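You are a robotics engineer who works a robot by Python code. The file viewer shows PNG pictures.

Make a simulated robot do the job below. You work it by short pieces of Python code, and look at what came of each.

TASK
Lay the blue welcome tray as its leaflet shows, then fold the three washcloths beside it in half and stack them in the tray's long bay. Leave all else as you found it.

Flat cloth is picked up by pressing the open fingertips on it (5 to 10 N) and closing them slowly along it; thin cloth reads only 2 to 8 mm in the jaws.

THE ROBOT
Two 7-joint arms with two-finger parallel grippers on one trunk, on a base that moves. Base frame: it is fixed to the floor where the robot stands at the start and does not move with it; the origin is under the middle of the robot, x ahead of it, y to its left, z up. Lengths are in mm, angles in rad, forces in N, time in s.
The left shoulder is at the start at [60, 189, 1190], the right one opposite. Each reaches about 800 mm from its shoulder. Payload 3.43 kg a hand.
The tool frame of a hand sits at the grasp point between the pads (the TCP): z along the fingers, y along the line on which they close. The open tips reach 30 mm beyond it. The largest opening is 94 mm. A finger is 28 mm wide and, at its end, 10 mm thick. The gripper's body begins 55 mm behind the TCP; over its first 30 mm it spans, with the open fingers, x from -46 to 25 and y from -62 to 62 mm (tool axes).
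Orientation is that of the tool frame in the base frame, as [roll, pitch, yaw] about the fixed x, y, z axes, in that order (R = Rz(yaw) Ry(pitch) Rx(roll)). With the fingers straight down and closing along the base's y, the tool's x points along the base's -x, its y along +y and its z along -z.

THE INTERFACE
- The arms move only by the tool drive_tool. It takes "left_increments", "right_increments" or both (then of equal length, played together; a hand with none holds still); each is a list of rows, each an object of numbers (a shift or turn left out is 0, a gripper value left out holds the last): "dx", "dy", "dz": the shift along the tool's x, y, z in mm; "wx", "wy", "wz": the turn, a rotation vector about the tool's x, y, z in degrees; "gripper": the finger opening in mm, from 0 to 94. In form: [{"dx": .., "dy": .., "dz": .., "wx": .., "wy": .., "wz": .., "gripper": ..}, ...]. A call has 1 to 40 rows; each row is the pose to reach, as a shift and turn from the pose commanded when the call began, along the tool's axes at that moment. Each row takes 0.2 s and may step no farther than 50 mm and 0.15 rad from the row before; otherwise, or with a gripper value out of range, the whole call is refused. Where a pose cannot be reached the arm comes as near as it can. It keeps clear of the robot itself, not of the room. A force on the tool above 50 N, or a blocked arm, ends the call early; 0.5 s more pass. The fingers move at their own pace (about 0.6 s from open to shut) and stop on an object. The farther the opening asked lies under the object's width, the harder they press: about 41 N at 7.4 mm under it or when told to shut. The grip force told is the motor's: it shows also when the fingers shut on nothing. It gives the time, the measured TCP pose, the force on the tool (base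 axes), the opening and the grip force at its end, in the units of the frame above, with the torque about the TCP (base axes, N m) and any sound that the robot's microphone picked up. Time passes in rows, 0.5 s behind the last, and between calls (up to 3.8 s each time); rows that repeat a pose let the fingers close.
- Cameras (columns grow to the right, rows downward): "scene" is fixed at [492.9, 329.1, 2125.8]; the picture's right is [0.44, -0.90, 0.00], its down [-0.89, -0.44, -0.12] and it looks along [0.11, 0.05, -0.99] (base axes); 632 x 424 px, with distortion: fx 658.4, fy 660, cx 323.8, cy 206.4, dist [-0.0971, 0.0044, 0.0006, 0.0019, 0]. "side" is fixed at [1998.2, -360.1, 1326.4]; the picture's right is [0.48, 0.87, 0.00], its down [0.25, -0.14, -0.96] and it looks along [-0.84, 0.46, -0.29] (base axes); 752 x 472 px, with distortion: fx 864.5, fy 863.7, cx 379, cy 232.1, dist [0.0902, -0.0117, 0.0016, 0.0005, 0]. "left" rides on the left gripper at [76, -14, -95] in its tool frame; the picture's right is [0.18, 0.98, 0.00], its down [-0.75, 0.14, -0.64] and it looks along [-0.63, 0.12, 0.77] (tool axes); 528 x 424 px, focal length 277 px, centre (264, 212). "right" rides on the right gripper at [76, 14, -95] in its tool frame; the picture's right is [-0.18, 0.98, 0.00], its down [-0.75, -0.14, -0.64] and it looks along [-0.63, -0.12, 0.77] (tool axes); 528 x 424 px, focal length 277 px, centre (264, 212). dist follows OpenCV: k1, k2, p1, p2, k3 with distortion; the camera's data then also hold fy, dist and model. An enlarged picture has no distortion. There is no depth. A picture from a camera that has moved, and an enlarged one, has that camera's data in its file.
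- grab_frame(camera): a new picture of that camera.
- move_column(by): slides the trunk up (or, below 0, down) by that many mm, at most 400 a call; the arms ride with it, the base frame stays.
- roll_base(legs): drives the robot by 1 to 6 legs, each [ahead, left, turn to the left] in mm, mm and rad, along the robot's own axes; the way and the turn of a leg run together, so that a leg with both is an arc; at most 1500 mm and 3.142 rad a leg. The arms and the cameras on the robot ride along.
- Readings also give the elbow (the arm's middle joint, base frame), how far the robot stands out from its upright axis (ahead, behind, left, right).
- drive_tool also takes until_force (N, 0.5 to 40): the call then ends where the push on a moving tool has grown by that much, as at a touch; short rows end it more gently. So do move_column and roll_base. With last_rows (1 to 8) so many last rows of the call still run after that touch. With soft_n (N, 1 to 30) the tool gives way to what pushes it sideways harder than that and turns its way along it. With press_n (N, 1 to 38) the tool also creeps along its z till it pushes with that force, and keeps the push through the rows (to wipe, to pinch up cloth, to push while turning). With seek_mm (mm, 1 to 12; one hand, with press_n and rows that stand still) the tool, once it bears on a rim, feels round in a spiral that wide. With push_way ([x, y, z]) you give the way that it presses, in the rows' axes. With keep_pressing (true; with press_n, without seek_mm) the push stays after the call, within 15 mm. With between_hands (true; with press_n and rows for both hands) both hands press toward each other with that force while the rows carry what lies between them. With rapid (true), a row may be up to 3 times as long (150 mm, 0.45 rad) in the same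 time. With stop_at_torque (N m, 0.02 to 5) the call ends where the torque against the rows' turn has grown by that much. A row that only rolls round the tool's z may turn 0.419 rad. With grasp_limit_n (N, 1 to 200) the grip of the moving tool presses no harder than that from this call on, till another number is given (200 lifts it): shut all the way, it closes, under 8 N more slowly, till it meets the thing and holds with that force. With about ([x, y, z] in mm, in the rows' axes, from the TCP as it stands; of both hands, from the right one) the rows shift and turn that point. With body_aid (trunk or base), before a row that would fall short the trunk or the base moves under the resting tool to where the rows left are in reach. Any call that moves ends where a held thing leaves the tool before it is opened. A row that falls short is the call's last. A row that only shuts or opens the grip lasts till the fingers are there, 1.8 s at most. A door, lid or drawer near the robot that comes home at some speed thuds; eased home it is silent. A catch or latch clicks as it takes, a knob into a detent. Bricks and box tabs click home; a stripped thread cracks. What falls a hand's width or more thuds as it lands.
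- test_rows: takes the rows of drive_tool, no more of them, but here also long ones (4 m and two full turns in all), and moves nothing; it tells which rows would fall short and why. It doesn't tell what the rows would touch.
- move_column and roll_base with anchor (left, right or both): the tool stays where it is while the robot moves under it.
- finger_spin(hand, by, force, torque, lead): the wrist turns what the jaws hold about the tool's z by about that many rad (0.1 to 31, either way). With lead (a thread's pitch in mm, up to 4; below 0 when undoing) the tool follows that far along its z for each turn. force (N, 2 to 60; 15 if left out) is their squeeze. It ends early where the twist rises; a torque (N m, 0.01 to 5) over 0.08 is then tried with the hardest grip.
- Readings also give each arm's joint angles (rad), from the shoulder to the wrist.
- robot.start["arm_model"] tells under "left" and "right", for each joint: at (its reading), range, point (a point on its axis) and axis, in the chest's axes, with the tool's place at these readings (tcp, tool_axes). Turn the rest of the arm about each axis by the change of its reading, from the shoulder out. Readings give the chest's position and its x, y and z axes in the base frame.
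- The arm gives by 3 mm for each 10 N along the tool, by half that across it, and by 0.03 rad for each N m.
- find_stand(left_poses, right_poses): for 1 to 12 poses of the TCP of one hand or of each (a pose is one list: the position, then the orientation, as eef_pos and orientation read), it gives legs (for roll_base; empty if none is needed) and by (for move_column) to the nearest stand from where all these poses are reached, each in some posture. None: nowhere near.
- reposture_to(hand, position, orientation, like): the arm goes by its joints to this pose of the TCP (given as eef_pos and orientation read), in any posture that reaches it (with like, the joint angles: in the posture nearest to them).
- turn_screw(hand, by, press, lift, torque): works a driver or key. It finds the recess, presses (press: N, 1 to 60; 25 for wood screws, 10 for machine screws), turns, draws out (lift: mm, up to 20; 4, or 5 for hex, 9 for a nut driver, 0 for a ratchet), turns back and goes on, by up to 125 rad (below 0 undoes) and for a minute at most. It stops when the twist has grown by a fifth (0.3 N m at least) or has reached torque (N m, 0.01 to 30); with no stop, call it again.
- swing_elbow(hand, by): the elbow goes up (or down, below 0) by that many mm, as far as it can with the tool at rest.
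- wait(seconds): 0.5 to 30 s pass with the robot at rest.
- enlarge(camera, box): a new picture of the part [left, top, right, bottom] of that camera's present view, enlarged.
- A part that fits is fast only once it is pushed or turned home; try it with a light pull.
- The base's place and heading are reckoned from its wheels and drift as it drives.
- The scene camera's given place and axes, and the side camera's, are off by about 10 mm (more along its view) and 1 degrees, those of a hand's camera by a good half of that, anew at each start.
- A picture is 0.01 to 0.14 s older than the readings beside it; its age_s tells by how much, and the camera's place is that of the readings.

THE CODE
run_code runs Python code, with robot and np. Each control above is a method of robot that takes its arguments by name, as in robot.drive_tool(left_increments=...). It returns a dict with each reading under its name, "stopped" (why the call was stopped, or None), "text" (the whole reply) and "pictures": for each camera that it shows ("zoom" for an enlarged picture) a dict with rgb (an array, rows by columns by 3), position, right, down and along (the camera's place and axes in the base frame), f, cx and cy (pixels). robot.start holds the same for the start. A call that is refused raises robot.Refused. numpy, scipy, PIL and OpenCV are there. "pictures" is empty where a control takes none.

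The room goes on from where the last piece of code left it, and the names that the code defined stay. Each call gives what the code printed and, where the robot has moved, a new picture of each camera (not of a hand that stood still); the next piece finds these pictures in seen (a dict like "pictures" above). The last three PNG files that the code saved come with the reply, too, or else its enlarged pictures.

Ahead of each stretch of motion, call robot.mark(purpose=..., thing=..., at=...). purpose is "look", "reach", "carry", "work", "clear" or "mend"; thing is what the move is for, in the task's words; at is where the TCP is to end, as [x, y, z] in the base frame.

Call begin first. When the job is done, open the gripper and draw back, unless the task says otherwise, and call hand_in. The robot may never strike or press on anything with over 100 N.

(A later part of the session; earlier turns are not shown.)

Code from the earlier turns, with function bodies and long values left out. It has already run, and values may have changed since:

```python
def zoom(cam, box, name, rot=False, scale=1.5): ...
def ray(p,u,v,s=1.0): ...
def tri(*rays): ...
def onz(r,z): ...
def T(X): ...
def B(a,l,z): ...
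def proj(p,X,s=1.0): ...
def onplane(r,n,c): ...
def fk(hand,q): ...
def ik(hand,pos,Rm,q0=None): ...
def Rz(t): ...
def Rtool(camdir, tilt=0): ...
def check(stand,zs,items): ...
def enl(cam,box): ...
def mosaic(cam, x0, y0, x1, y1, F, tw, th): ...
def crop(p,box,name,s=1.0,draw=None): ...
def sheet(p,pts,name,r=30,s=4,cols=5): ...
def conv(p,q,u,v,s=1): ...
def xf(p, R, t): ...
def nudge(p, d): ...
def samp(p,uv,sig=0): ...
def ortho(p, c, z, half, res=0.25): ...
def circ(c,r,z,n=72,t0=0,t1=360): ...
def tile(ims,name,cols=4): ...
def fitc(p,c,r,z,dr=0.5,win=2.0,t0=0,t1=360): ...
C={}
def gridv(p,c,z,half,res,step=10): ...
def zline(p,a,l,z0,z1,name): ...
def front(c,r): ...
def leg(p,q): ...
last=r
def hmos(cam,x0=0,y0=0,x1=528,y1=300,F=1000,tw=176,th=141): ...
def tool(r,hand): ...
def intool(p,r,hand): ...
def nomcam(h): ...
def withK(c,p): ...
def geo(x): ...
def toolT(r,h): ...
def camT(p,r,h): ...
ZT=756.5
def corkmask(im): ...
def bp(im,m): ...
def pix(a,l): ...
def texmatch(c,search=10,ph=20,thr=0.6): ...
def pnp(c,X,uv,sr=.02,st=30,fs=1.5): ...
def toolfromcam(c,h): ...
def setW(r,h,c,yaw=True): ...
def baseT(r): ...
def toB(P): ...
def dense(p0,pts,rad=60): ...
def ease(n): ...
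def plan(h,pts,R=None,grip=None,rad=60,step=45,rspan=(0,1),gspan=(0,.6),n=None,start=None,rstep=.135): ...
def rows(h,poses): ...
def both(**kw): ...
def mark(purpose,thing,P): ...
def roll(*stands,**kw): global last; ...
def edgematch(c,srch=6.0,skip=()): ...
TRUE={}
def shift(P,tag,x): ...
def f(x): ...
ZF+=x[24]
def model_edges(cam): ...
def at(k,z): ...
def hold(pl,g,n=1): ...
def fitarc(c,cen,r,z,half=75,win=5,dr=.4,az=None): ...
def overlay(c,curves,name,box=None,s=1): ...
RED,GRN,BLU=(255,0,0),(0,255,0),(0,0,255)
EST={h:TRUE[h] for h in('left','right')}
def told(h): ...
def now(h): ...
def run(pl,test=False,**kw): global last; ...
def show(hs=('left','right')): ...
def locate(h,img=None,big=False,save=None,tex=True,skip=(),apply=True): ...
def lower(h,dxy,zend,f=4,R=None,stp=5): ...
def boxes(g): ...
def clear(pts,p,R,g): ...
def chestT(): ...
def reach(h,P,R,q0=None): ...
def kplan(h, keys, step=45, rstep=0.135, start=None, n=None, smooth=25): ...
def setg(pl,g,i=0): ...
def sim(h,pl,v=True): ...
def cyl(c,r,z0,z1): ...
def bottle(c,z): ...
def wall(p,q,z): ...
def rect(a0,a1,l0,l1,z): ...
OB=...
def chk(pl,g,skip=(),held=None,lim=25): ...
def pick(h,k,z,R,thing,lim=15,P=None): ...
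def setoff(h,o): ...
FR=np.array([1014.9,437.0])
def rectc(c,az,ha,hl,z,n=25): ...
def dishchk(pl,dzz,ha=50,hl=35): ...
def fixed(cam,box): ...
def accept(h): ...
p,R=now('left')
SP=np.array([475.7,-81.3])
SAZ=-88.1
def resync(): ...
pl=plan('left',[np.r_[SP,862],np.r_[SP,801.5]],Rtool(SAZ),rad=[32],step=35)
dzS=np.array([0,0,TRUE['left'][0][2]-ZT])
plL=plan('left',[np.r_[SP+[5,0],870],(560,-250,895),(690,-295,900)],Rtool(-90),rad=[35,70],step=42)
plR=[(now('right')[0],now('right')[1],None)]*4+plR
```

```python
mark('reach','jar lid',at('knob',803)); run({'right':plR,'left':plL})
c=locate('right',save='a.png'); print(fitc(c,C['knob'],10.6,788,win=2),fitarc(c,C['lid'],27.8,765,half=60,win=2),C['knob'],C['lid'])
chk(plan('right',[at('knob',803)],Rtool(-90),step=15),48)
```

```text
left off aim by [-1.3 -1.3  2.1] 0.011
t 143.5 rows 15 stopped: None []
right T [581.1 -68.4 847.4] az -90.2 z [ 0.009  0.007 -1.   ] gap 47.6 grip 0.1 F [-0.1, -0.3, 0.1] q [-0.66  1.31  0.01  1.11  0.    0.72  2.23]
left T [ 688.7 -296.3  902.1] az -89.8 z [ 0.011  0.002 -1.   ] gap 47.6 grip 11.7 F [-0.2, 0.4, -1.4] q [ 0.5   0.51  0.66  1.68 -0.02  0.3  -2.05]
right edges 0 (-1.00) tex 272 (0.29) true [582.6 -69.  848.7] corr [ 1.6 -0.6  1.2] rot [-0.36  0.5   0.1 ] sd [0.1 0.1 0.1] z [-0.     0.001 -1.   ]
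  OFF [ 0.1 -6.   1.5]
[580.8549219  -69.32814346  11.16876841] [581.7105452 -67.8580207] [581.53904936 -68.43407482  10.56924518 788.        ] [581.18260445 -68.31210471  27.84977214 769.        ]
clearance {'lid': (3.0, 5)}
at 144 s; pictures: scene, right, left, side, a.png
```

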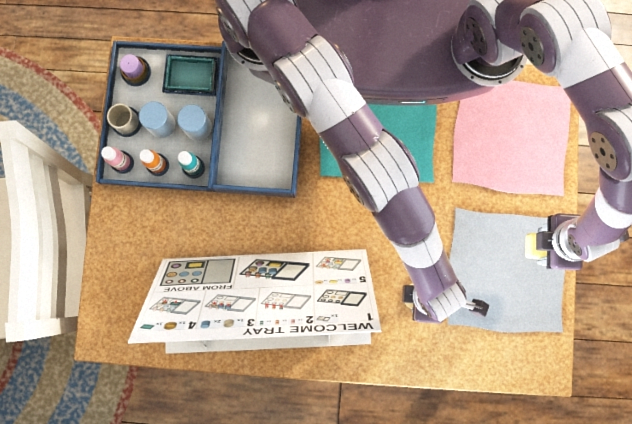

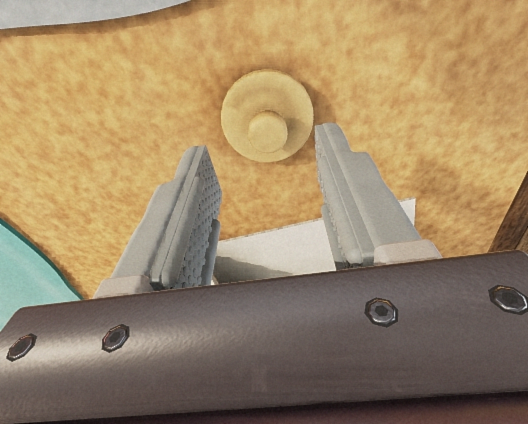

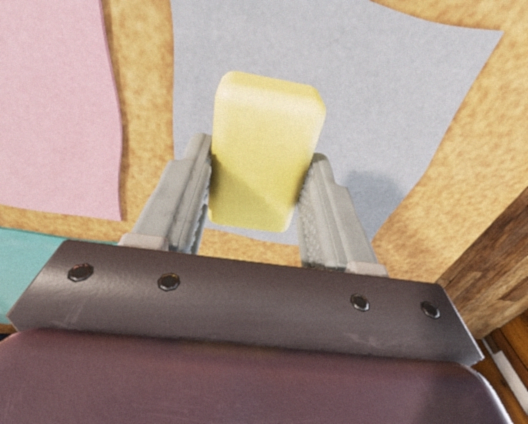

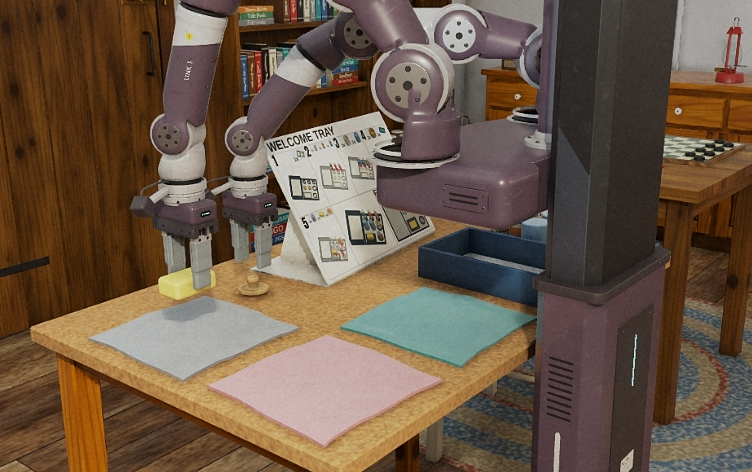

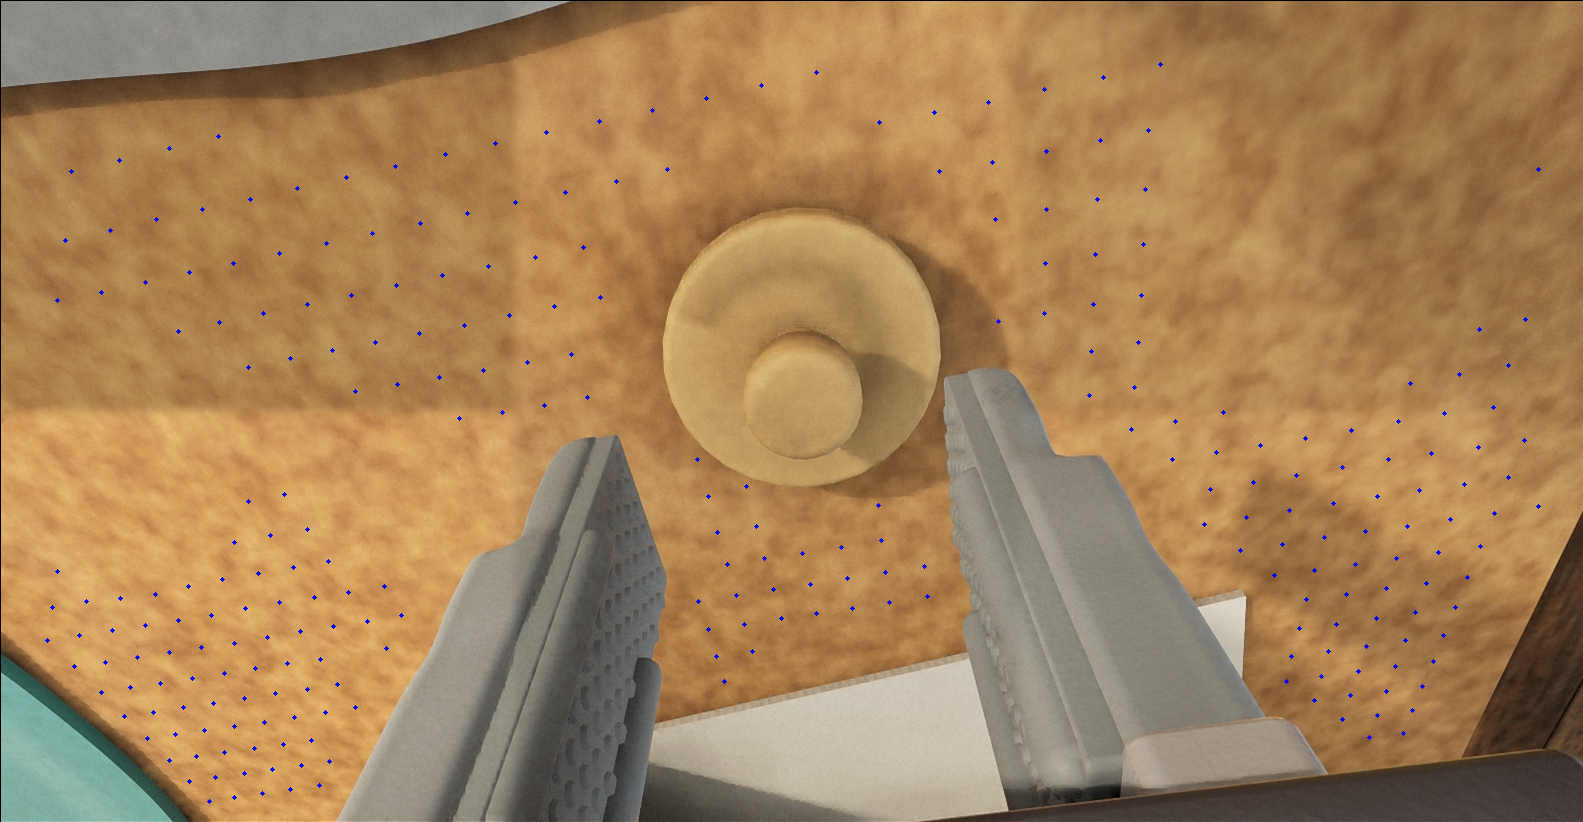

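```python
dzL=pick('right','lid',804,Rtool(-90),'jar lid',P=np.array([581.3,-68.4,804]))
print(last['right_finger_gap'])
if 14<last['right_finger_gap']<25:
    pl=plan('right',[(585,-68,870),(690,-25,915),(730,120,920)],Rtool(-90),rad=[35,60]); chk(pl,22,held=(28,dzL[2]))
    mark('carry','soap and jar lid',np.r_[FR,ZF+4]+dzS); run({'right':pl})
    roll((1245,268,180)); resync()
    locate('left',big=True,save='a.png'); locate('right',big=True,save='b.png',apply=False)
```

```text
t 146.7 rows 3 stopped: None []
right T [582.5 -68.2 802.9] az -89.7 z [ 0.009  0.006 -1.   ] gap 20.6 grip 12.4 F [-0.2, 0.0, 0.6] q [-0.66  1.44  0.01  0.99  0.    0.7   2.22]
TCP above foot 46.38767157661016 xy [1.2 0.2]
20.6
clearance {}
t 149.1 rows 10 stopped: None []
right T [729.7 120.3 921.6] az -89.8 z [ 0.007  0.002 -1.   ] gap 20.6 grip 12.1 F [0.0, -0.1, -0.3] q [-0.46  0.57  0.37  2.11  0.03  0.09  2.  ]
None [1245.4  268.5  179.9] ['robot x, y, heading: [1078.0, 709.3, -2.762]']
left T [885.2 -94.  902.5] az -89.8 z [ 0.011  0.    -1.   ] gap 47.6 grip 12.3 F [0.0, 0.3, -1.2] q [ 0.5   0.5   0.7   1.65 -0.02  0.3  -2.05]
right T [926.  322.6 921.7] az -89.7 z [ 0.007  0.003 -1.   ] gap 20.6 grip 11.9 F [0.0, -0.3, -0.2] q [-0.46  0.57  0.37  2.11  0.01  0.09  2.01]
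left edges 0 (-1.00) tex 292 (0.20) true [883.4 -94.2 901.7] corr [-1.8 -0.3 -0.8] rot [-0.31  0.53  0.27] sd [0.1 0.1 0.1] z [ 0.001 -0.005 -1.   ]
  OFF [-0.2 -6.3 -0.7]
right edges 106 (0.31) tex 56 (0.24) true [922.2 323.8 920.4] corr [-3.7  1.2 -1.2] rot [-0.3   0.44  0.07] sd [0.3 0.2 0.1] z [-0.001 -0.002 -1.   ]
at 151 s; pictures: scene, right, left, side, a.png, b.png
```

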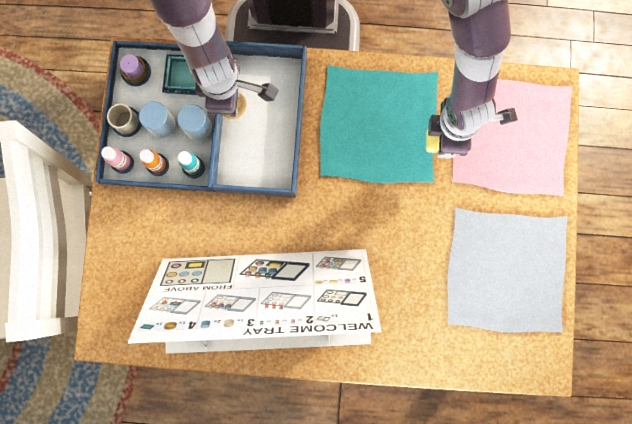

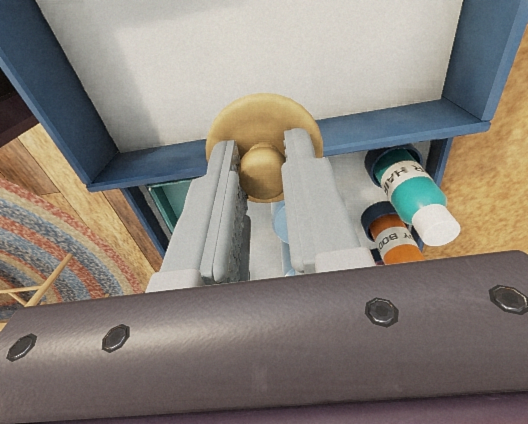

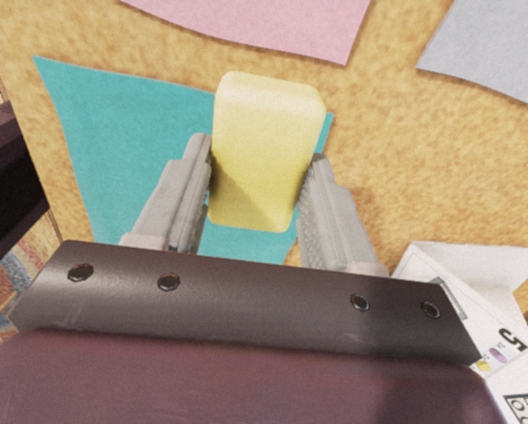

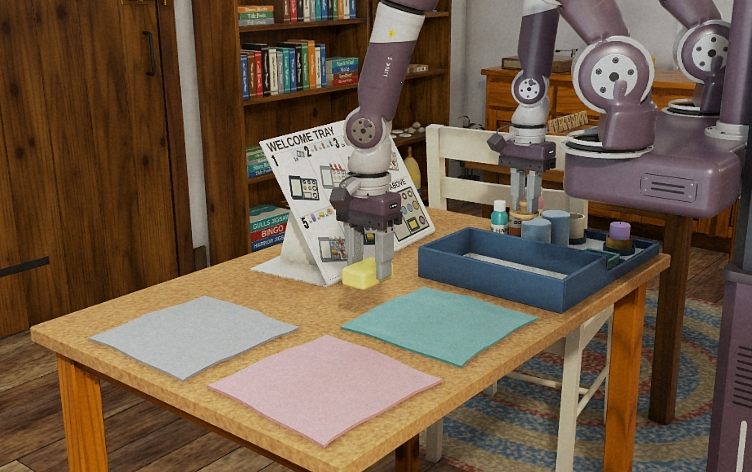

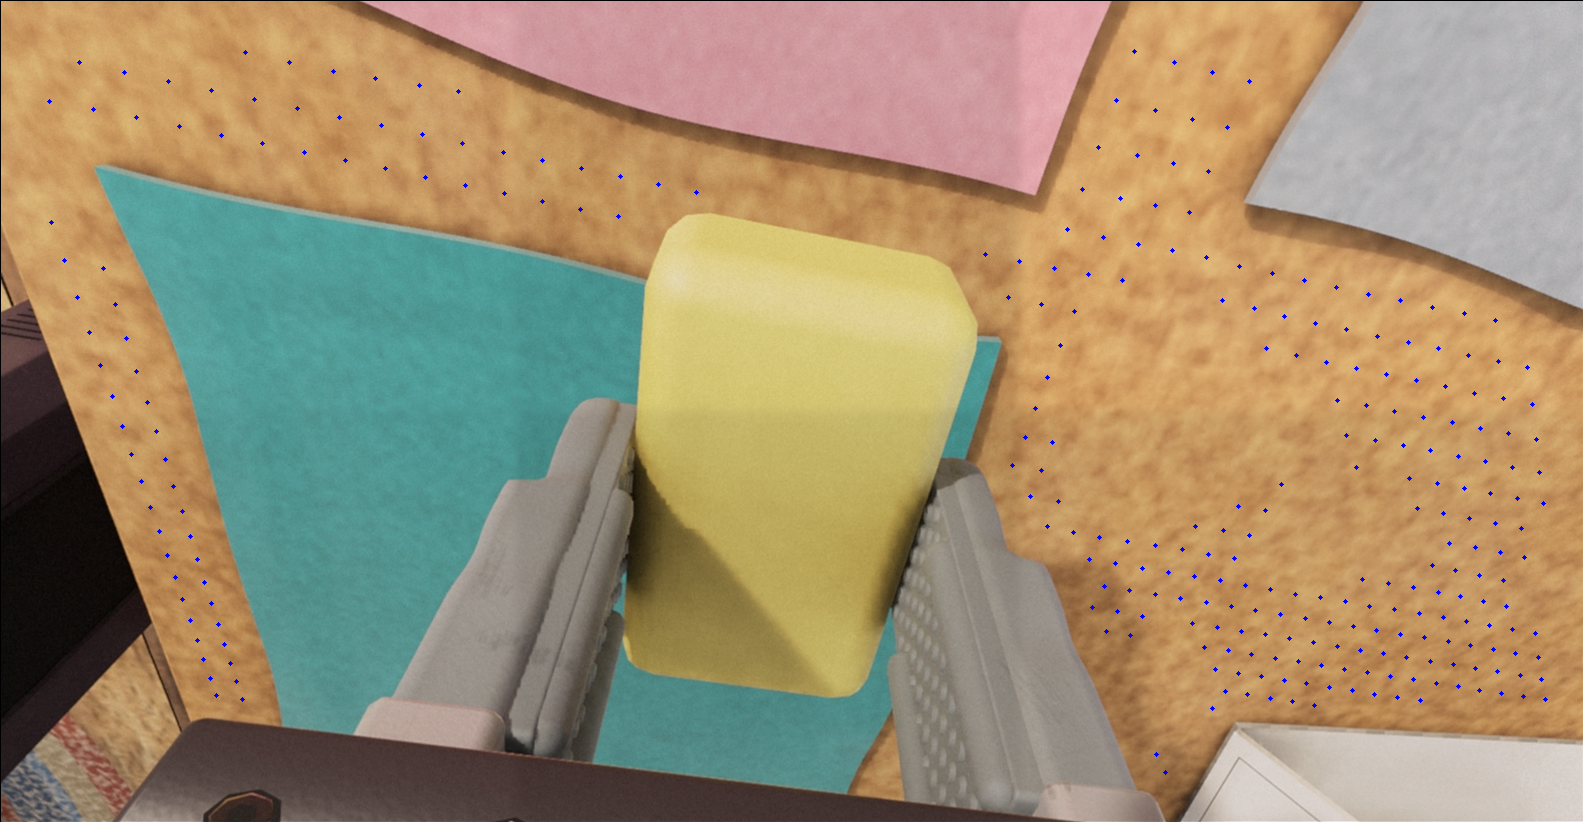

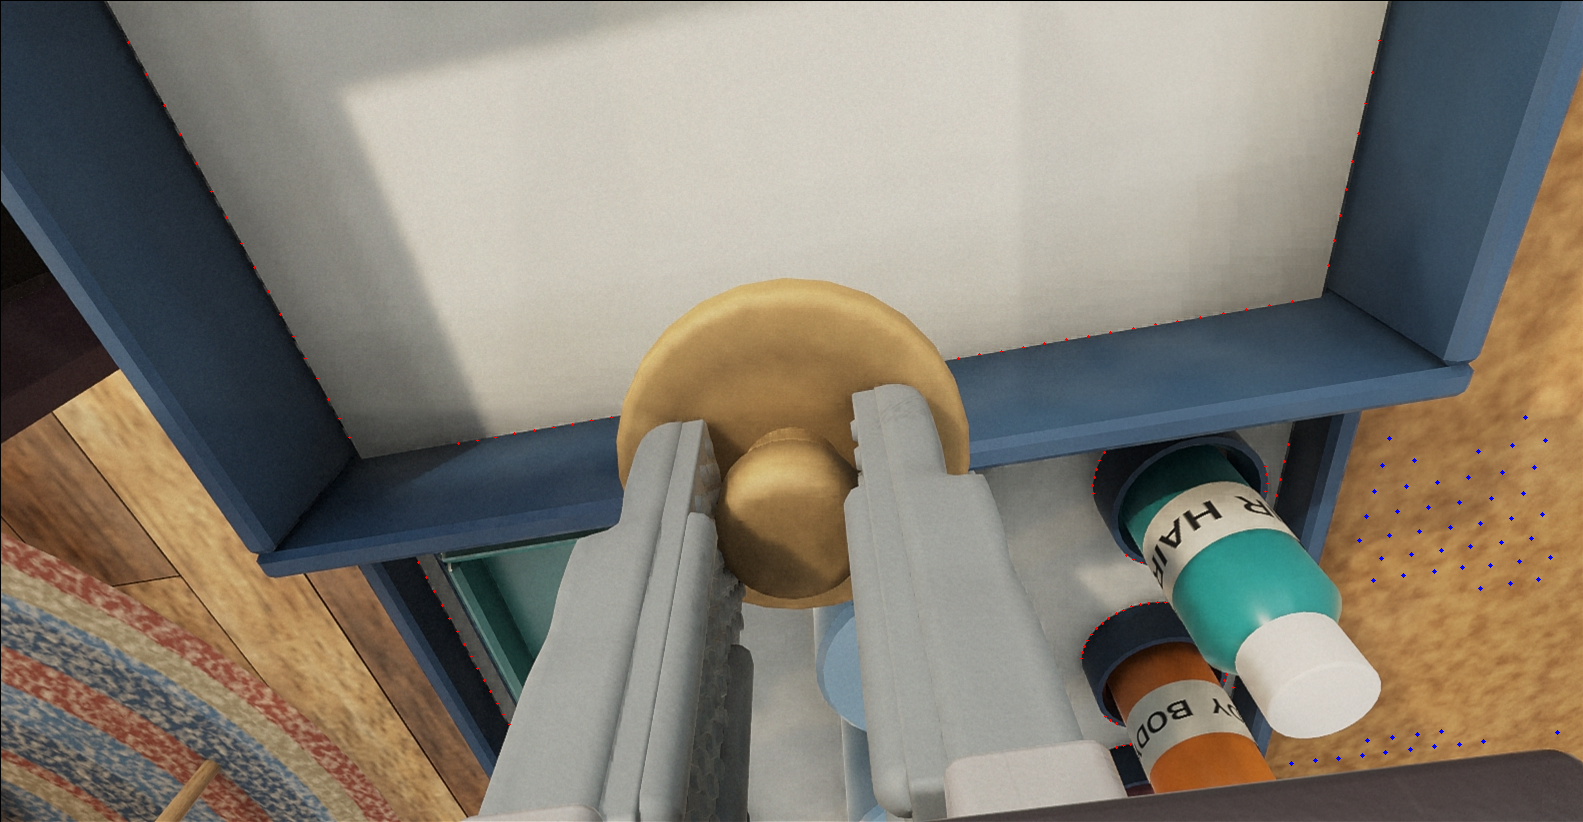

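```python
accept('right')
plR=plan('right',[(950,540,918),(975,735,915)],Rtool(-90),rad=[80])
plL=plan('left',[(990,280,892),np.r_[FR+[0,-3],875],np.r_[FR+[0,-3],794]+dzS],Rtool(-90),rad=[100,28],n=16)
chk(plR,22,held=(28,dzL[2])); chk(plL,48); dishchk(plL,dzS[2],42,25); print(len(plR),len(plL)); 
run({'right':plR,'left':plL+plan('left',[np.r_[FR,808]],start=plL[-1][:2])},test=True)
```

```text
clearance {}
clearance {}
load clearance {'bay': (np.float64(14.7), 13), 'dish': (np.float64(11.2), 15)}
12 16
17 rows: every row is in reach
at 151 s; pictures: scene, side
```

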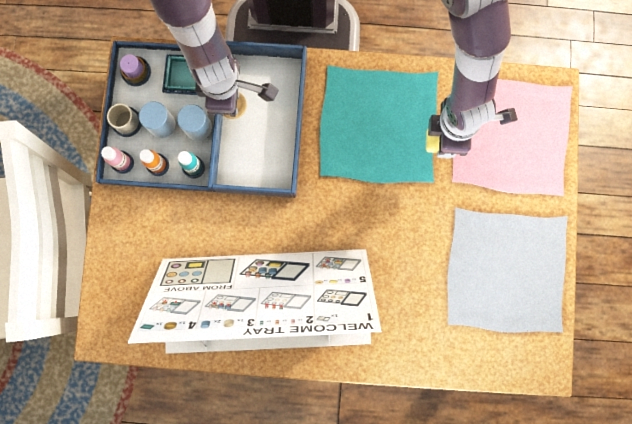

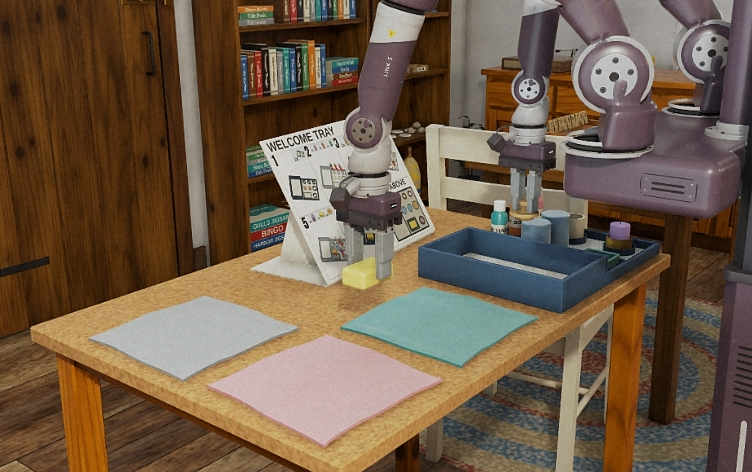

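```python
plL=plan('left',[(990,280,898),np.r_[FR+[0,-2],890],np.r_[FR+[0,-2],794]+dzS],Rtool(-90),rad=[100,30],n=16); dishchk(plL,dzS[2],42,25)
mark('carry','soap',np.r_[FR,ZF+4]+dzS); run({'right':plR,'left':plL})
c=locate('left',save='a.png',apply=False,skip=('f1','f2','f3','f4')); t,R=TRUE['left']
overlay(c,[(rectc(FR,-90,45,30,783),RED),(rectc(FR,-90,50,35,781.5),RED),(rectc(t+[0,-2.1,0],-90,39.5,24.5,t[2]-dzS[2]+22),BLU)],'b.png',(400,0,1200,820),1.1)
sc=fixed('scene',[135,30,245,110])
tile([gridv(sc,(1015,437),t[2]-dzS[2]+22,(60,70),.2),gridv(sc,(1015,437),783,(60,70),.2)],'c.png',2)
```

```text
load clearance {'dish': (np.float64(11.7), 15)}
left off aim by [ 1.6 -0.3  3.5] 0.009
t 155.7 rows 16 stopped: None []
right T [974.7 734.1 917.1] az -90.0 z [ 0.007  0.003 -1.   ] gap 20.6 grip 12.4 F [0.0, -0.2, -0.6] q [ 0.92  0.81  0.07  2.06 -0.04  0.2   0.69]
left T [1016.5  434.7  843. ] az -90.0 z [ 0.009  0.002 -1.   ] gap 47.6 grip 12.4 F [0.0, 0.4, -1.2] q [-1.12  1.04  0.16  1.7   0.04  0.25 -0.48]
left edges 12 (0.24) tex 0 (-1.00) true [1016.   440.9  844.2] corr [-0.5  6.2  1.1] rot [0.13 0.06 0.21] sd [1.8 1.7 1.4] z [ 0.008  0.004 -1.   ]
at 156 s; pictures: scene, right, left, side, a.png, b.png, c.png
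```

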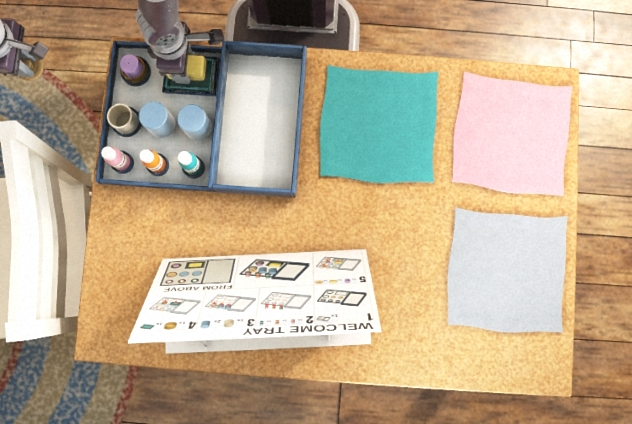

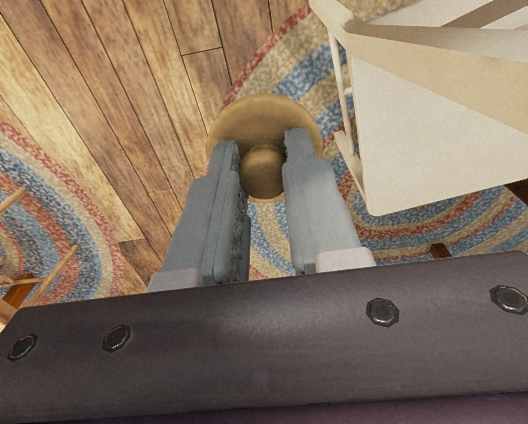

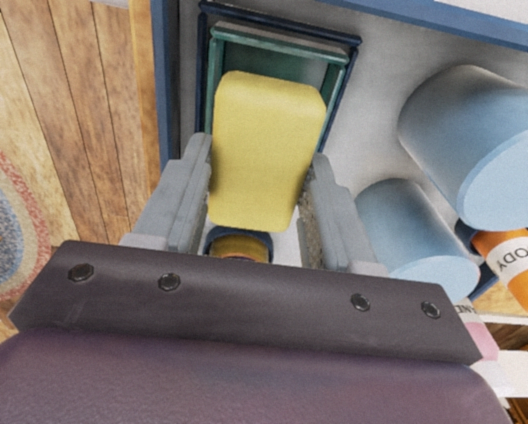

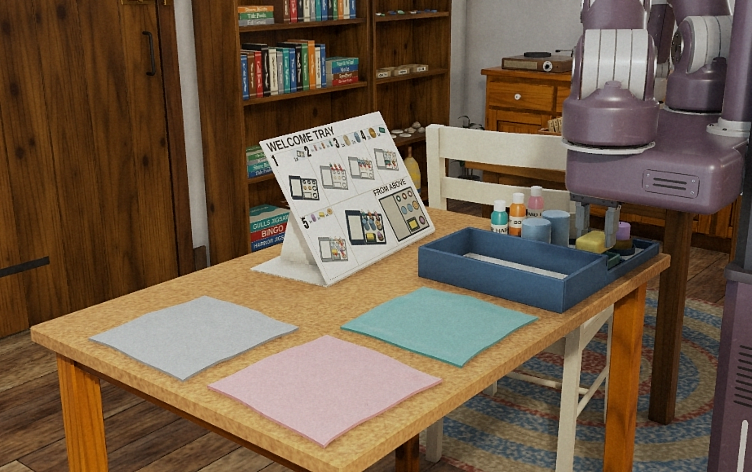

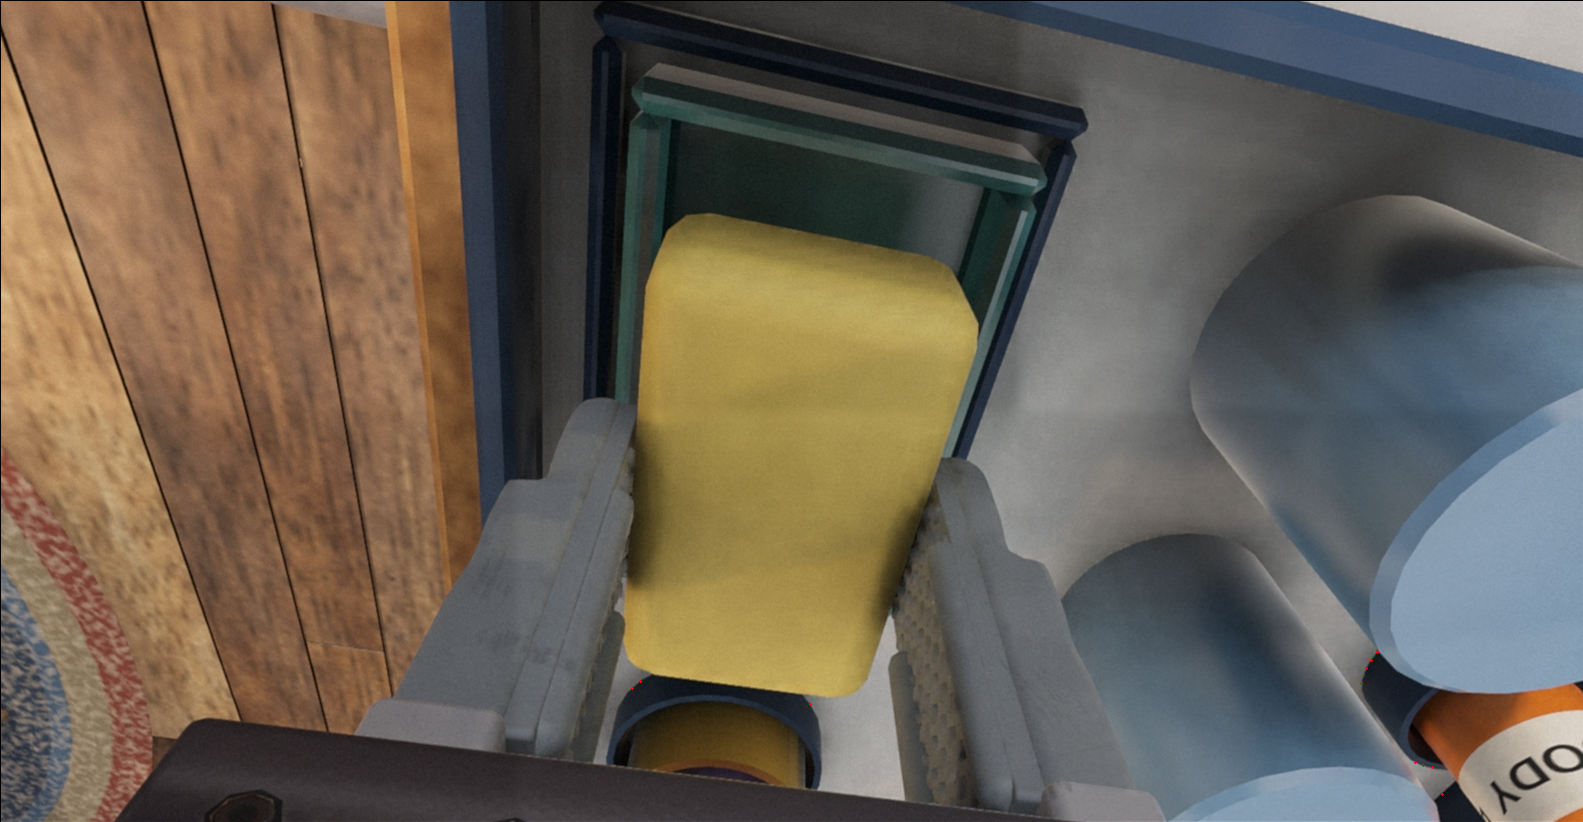

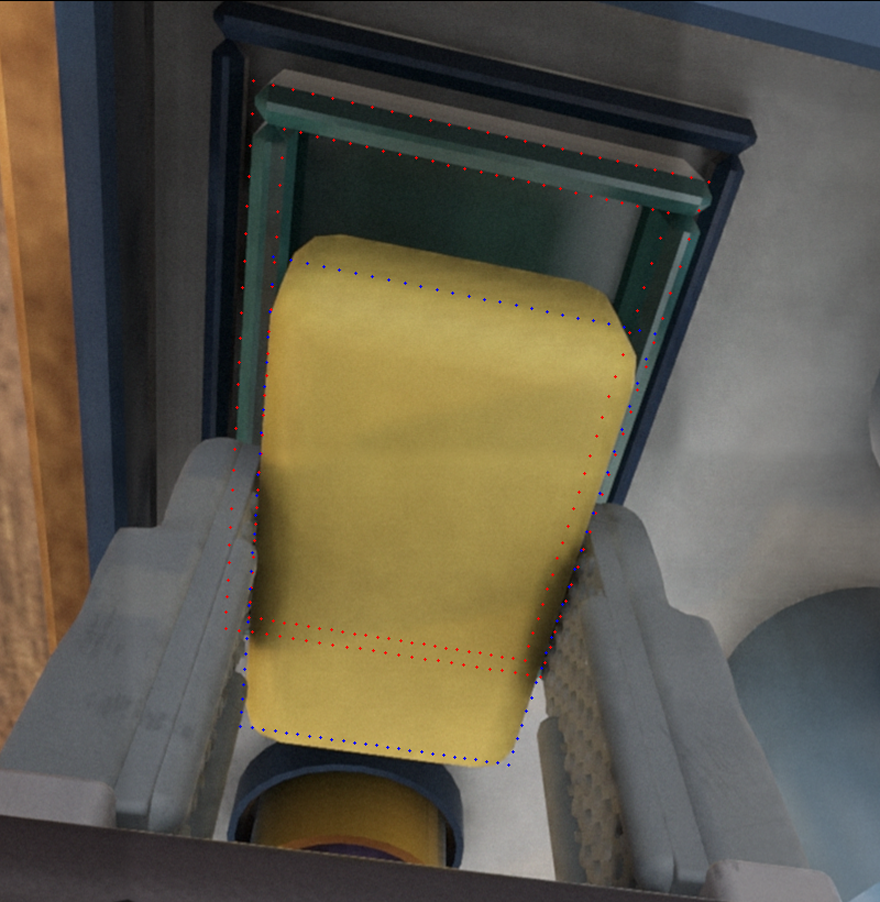

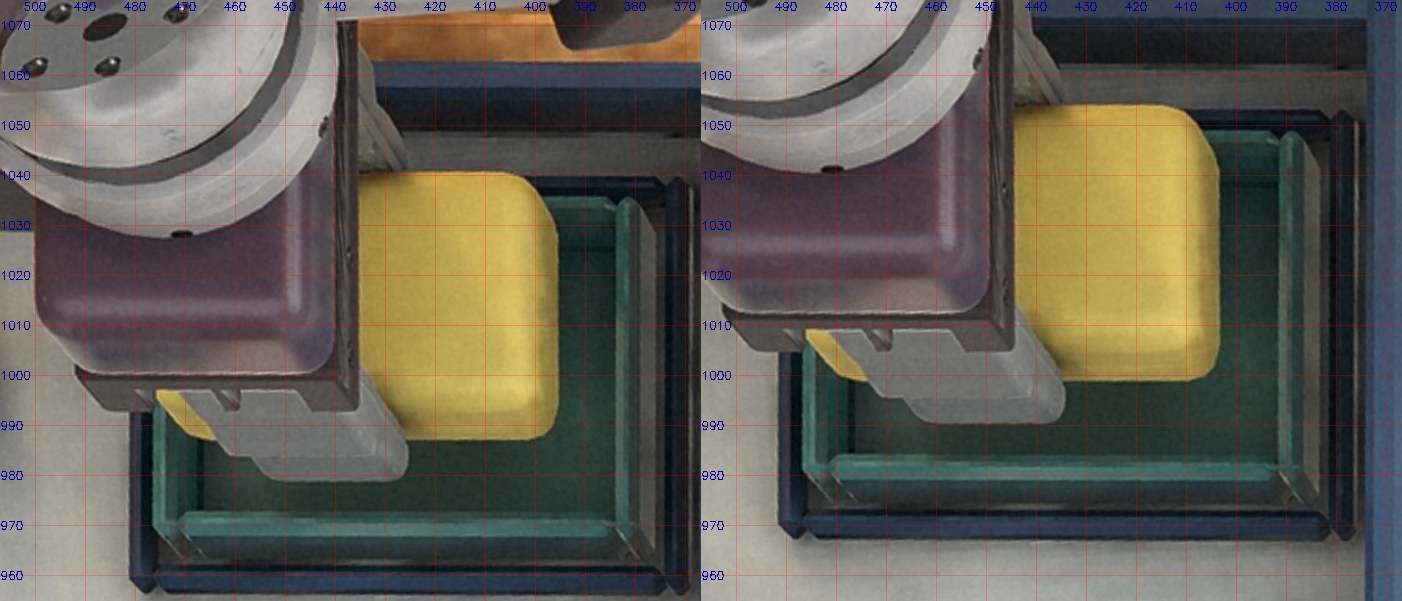

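```python
accept('left')
lower('left',np.array([-2.2,-2.4]),ZF+dzS[2]-1); gap=told('left')[0][2]-dzS[2]-ZF; print('foot over tray floor',gap)
sc=fixed('scene',[135,30,245,110]); tile([gridv(sc,(1015,437),783,(60,70),.2),fixed('side',[550,195,676,274])['rgb']],'c.png',2)
```

```text
left off aim by [ 0.6 -0.5  9.1] 0.005
t 157.7 rows 8 stopped: stopped in row 7 (left hand): the force on the tool changed by as much as was asked; the commanded pose now lies on the row's line, as far along as the tool got ["stopped in row 7 (left hand): the force on the tool changed by as much as was asked; the commanded pose now lies on the row's line, as far along as the tool got"]
left T [1014.4  438.   818.2] az -90.0 z [ 0.007  0.    -1.   ] gap 47.6 grip 12.5 F [0.3, 0.3, -0.3] q [-1.12  1.11  0.17  1.64  0.03  0.22 -0.48]
foot over tray floor 8.05924933916242
at 158 s; pictures: scene, left, side, c.png
```

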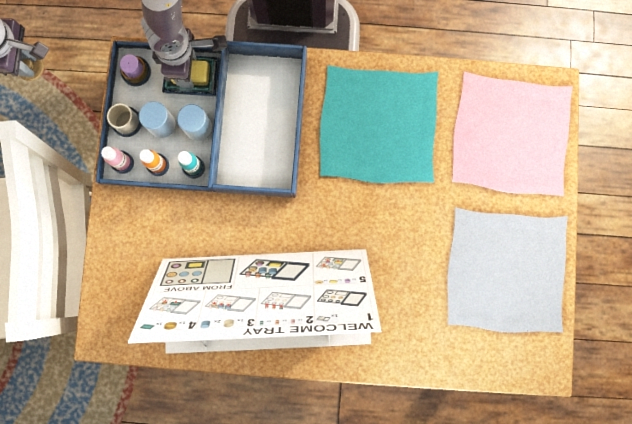

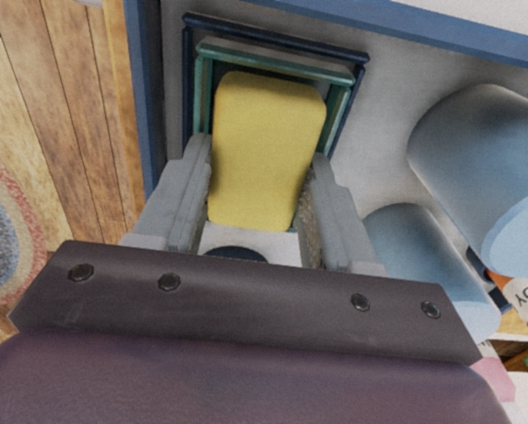

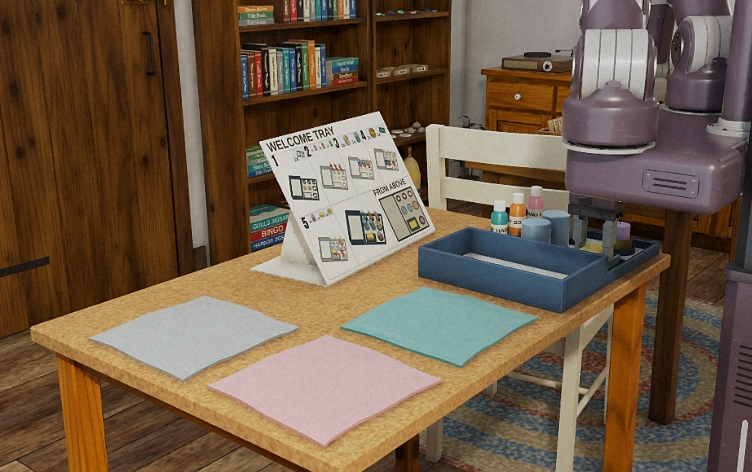

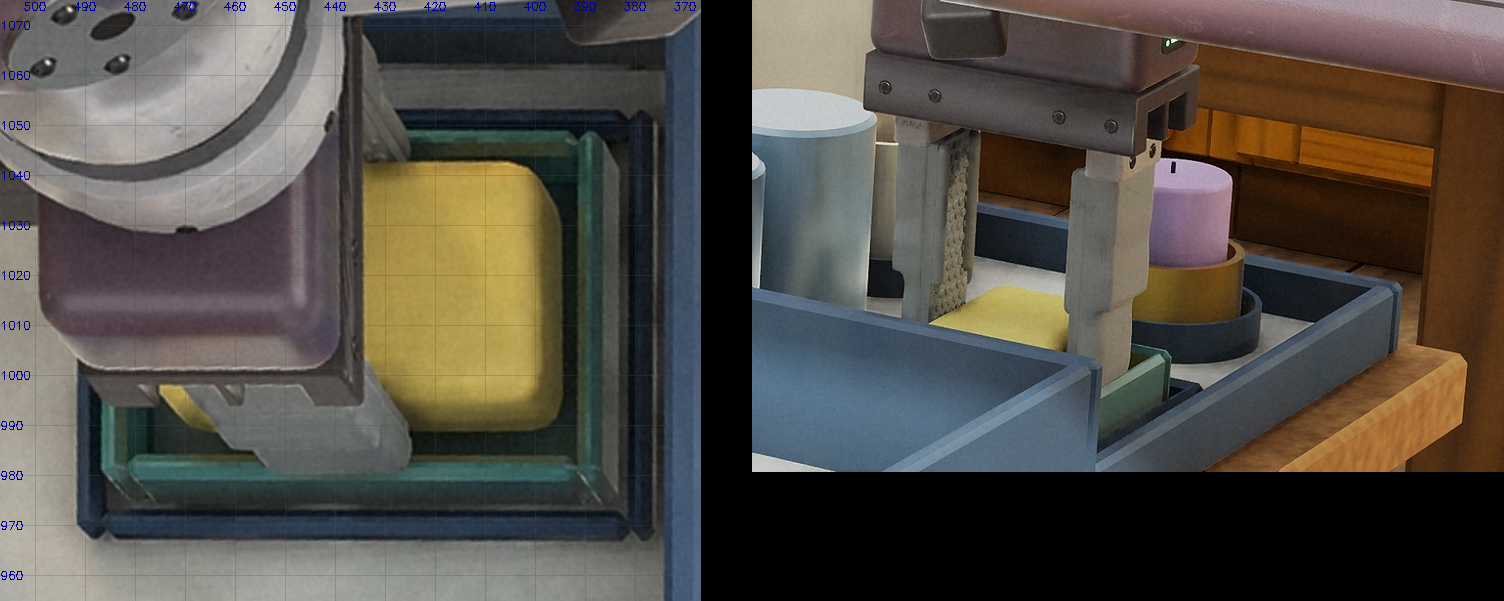

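```python
OB['soap']=rectc(FR,-90,40,25,797); p,R=now('left')
mark('clear','soap',p+[0,0,30]); run({'left':[(p+[0,0,1],R,62)]})
p,R=now('left')
plL=plan('left',[p+[0,0,70],(1000,300,890),(960,50,875)],Rtool(-72),rad=[25,80],grip=56,gspan=(.4,1),rspan=(.3,1))
ZJ=ZF+55.5; zlid=ZJ-7+dzL[2]     # TCP height with the lid seated
plR=plan('right',[(965,630,912),at('ringJ',900),at('ringJ',zlid+17)],Rtool(-30),rad=[50,20],step=30,rspan=(.1,.85)); plR=[(now('right')[0],now('right')[1],None)]*4+plR
chk(plL,62); chk(plR,22,held=(28,dzL[2])); print(len(plL),len(plR),zlid); run({'right':plR,'left':plL},test=True)
```

```text
t 158.5 rows 1 stopped: None []
left T [1013.9  438.7  819.3] az -90.0 z [ 0.007  0.007 -1.   ] gap 61.6 grip 0.2 F [0.0, 0.3, -0.1] q [-1.12  1.1   0.17  1.65  0.05  0.21 -0.5 ]
clearance {'low': (24.5, 0), 'dish': (18.6, 0), 'soap': (8.3, 0)}
clearance {'tumbA': (19.7, 15), 'jar': (10.1, 15)}
13 16 859.48227683952
16 rows: every row is in reach
at 159 s; pictures: scene, left, side
```

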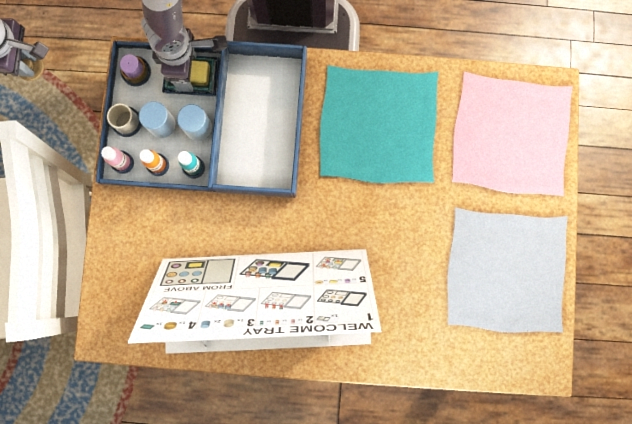

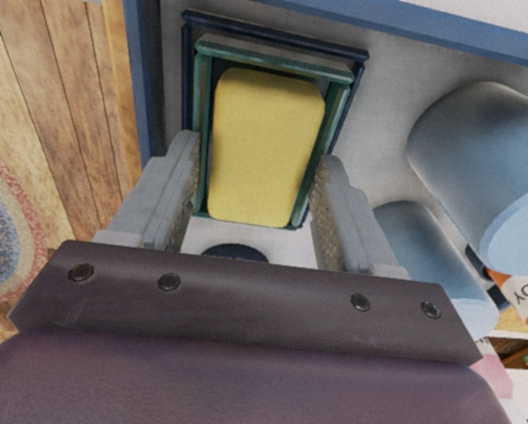

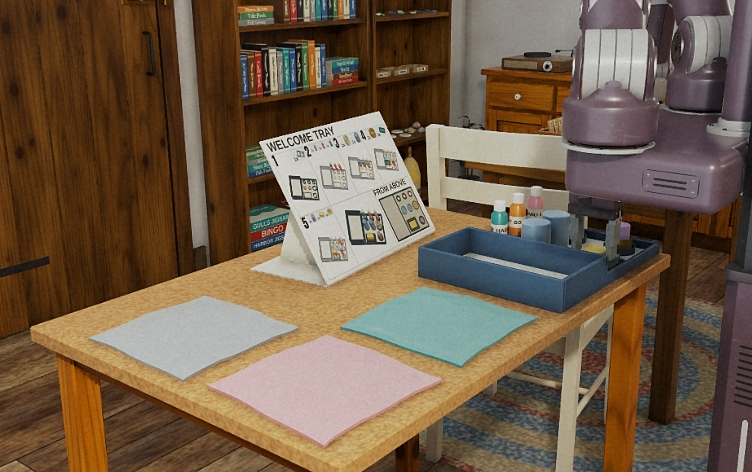

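```python
mark('carry','jar lid',at('ringJ',zlid)); run({'right':plR,'left':plL})
c=locate('right',save='a.png',apply=False); t,R=TRUE['right']; zb=t[2]-dzL[2]
x=fitarc(c,t,27.8,zb+8.5,half=70,win=3); rim=fitarc(c,C['ringJ'],26,ZJ,half=50,win=3); print('lid',x,'rim',rim,'tool',t)
overlay(c,[(circ(x,27.8,zb+8.5),GRN),(circ(rim,26,ZJ),RED)],'b.png',(450,50,1150,750),1.2)
sc=fixed('scene',[70,80,180,160]); tile([gridv(sc,C['ringJ'],zb+12,50,.2),gridv(sc,C['ringJ'],ZJ,50,.2)],'c.png',2)
```

```text
left off aim by [-3.6  0.9 -0.2] 0.007
t 163.0 rows 16 stopped: None []
right T [904.2 563.8 876.8] az -30.1 z [ 0.006  0.002 -1.   ] gap 20.6 grip 12.1 F [0.2, -0.2, -0.3] q [ 0.37  0.73  0.39  2.02 -0.34  0.01  0.49]
left T [956.4  50.9 874.8] az -72.3 z [ 0.004 -0.001 -1.   ] gap 55.6 grip 0.1 F [-0.1, 0.3, 0.0] q [ 0.13  0.22  1.13  1.79  0.05  0.   -1.44]
right edges 47 (0.22) tex 8 (0.31) true [905.4 567.6 877.1] corr [1.2 3.8 0.2] rot [0.2  0.36 0.09] sd [0.2 0.5 0.4] z [-0.001  0.005 -1.   ]
lid [906.11021139 567.32285257] rim [901.7312159  567.35495315] tool [905.37973348 567.61438699 877.081743  ]
at 163 s; pictures: scene, right, left, side, a.png, b.png, c.png
```

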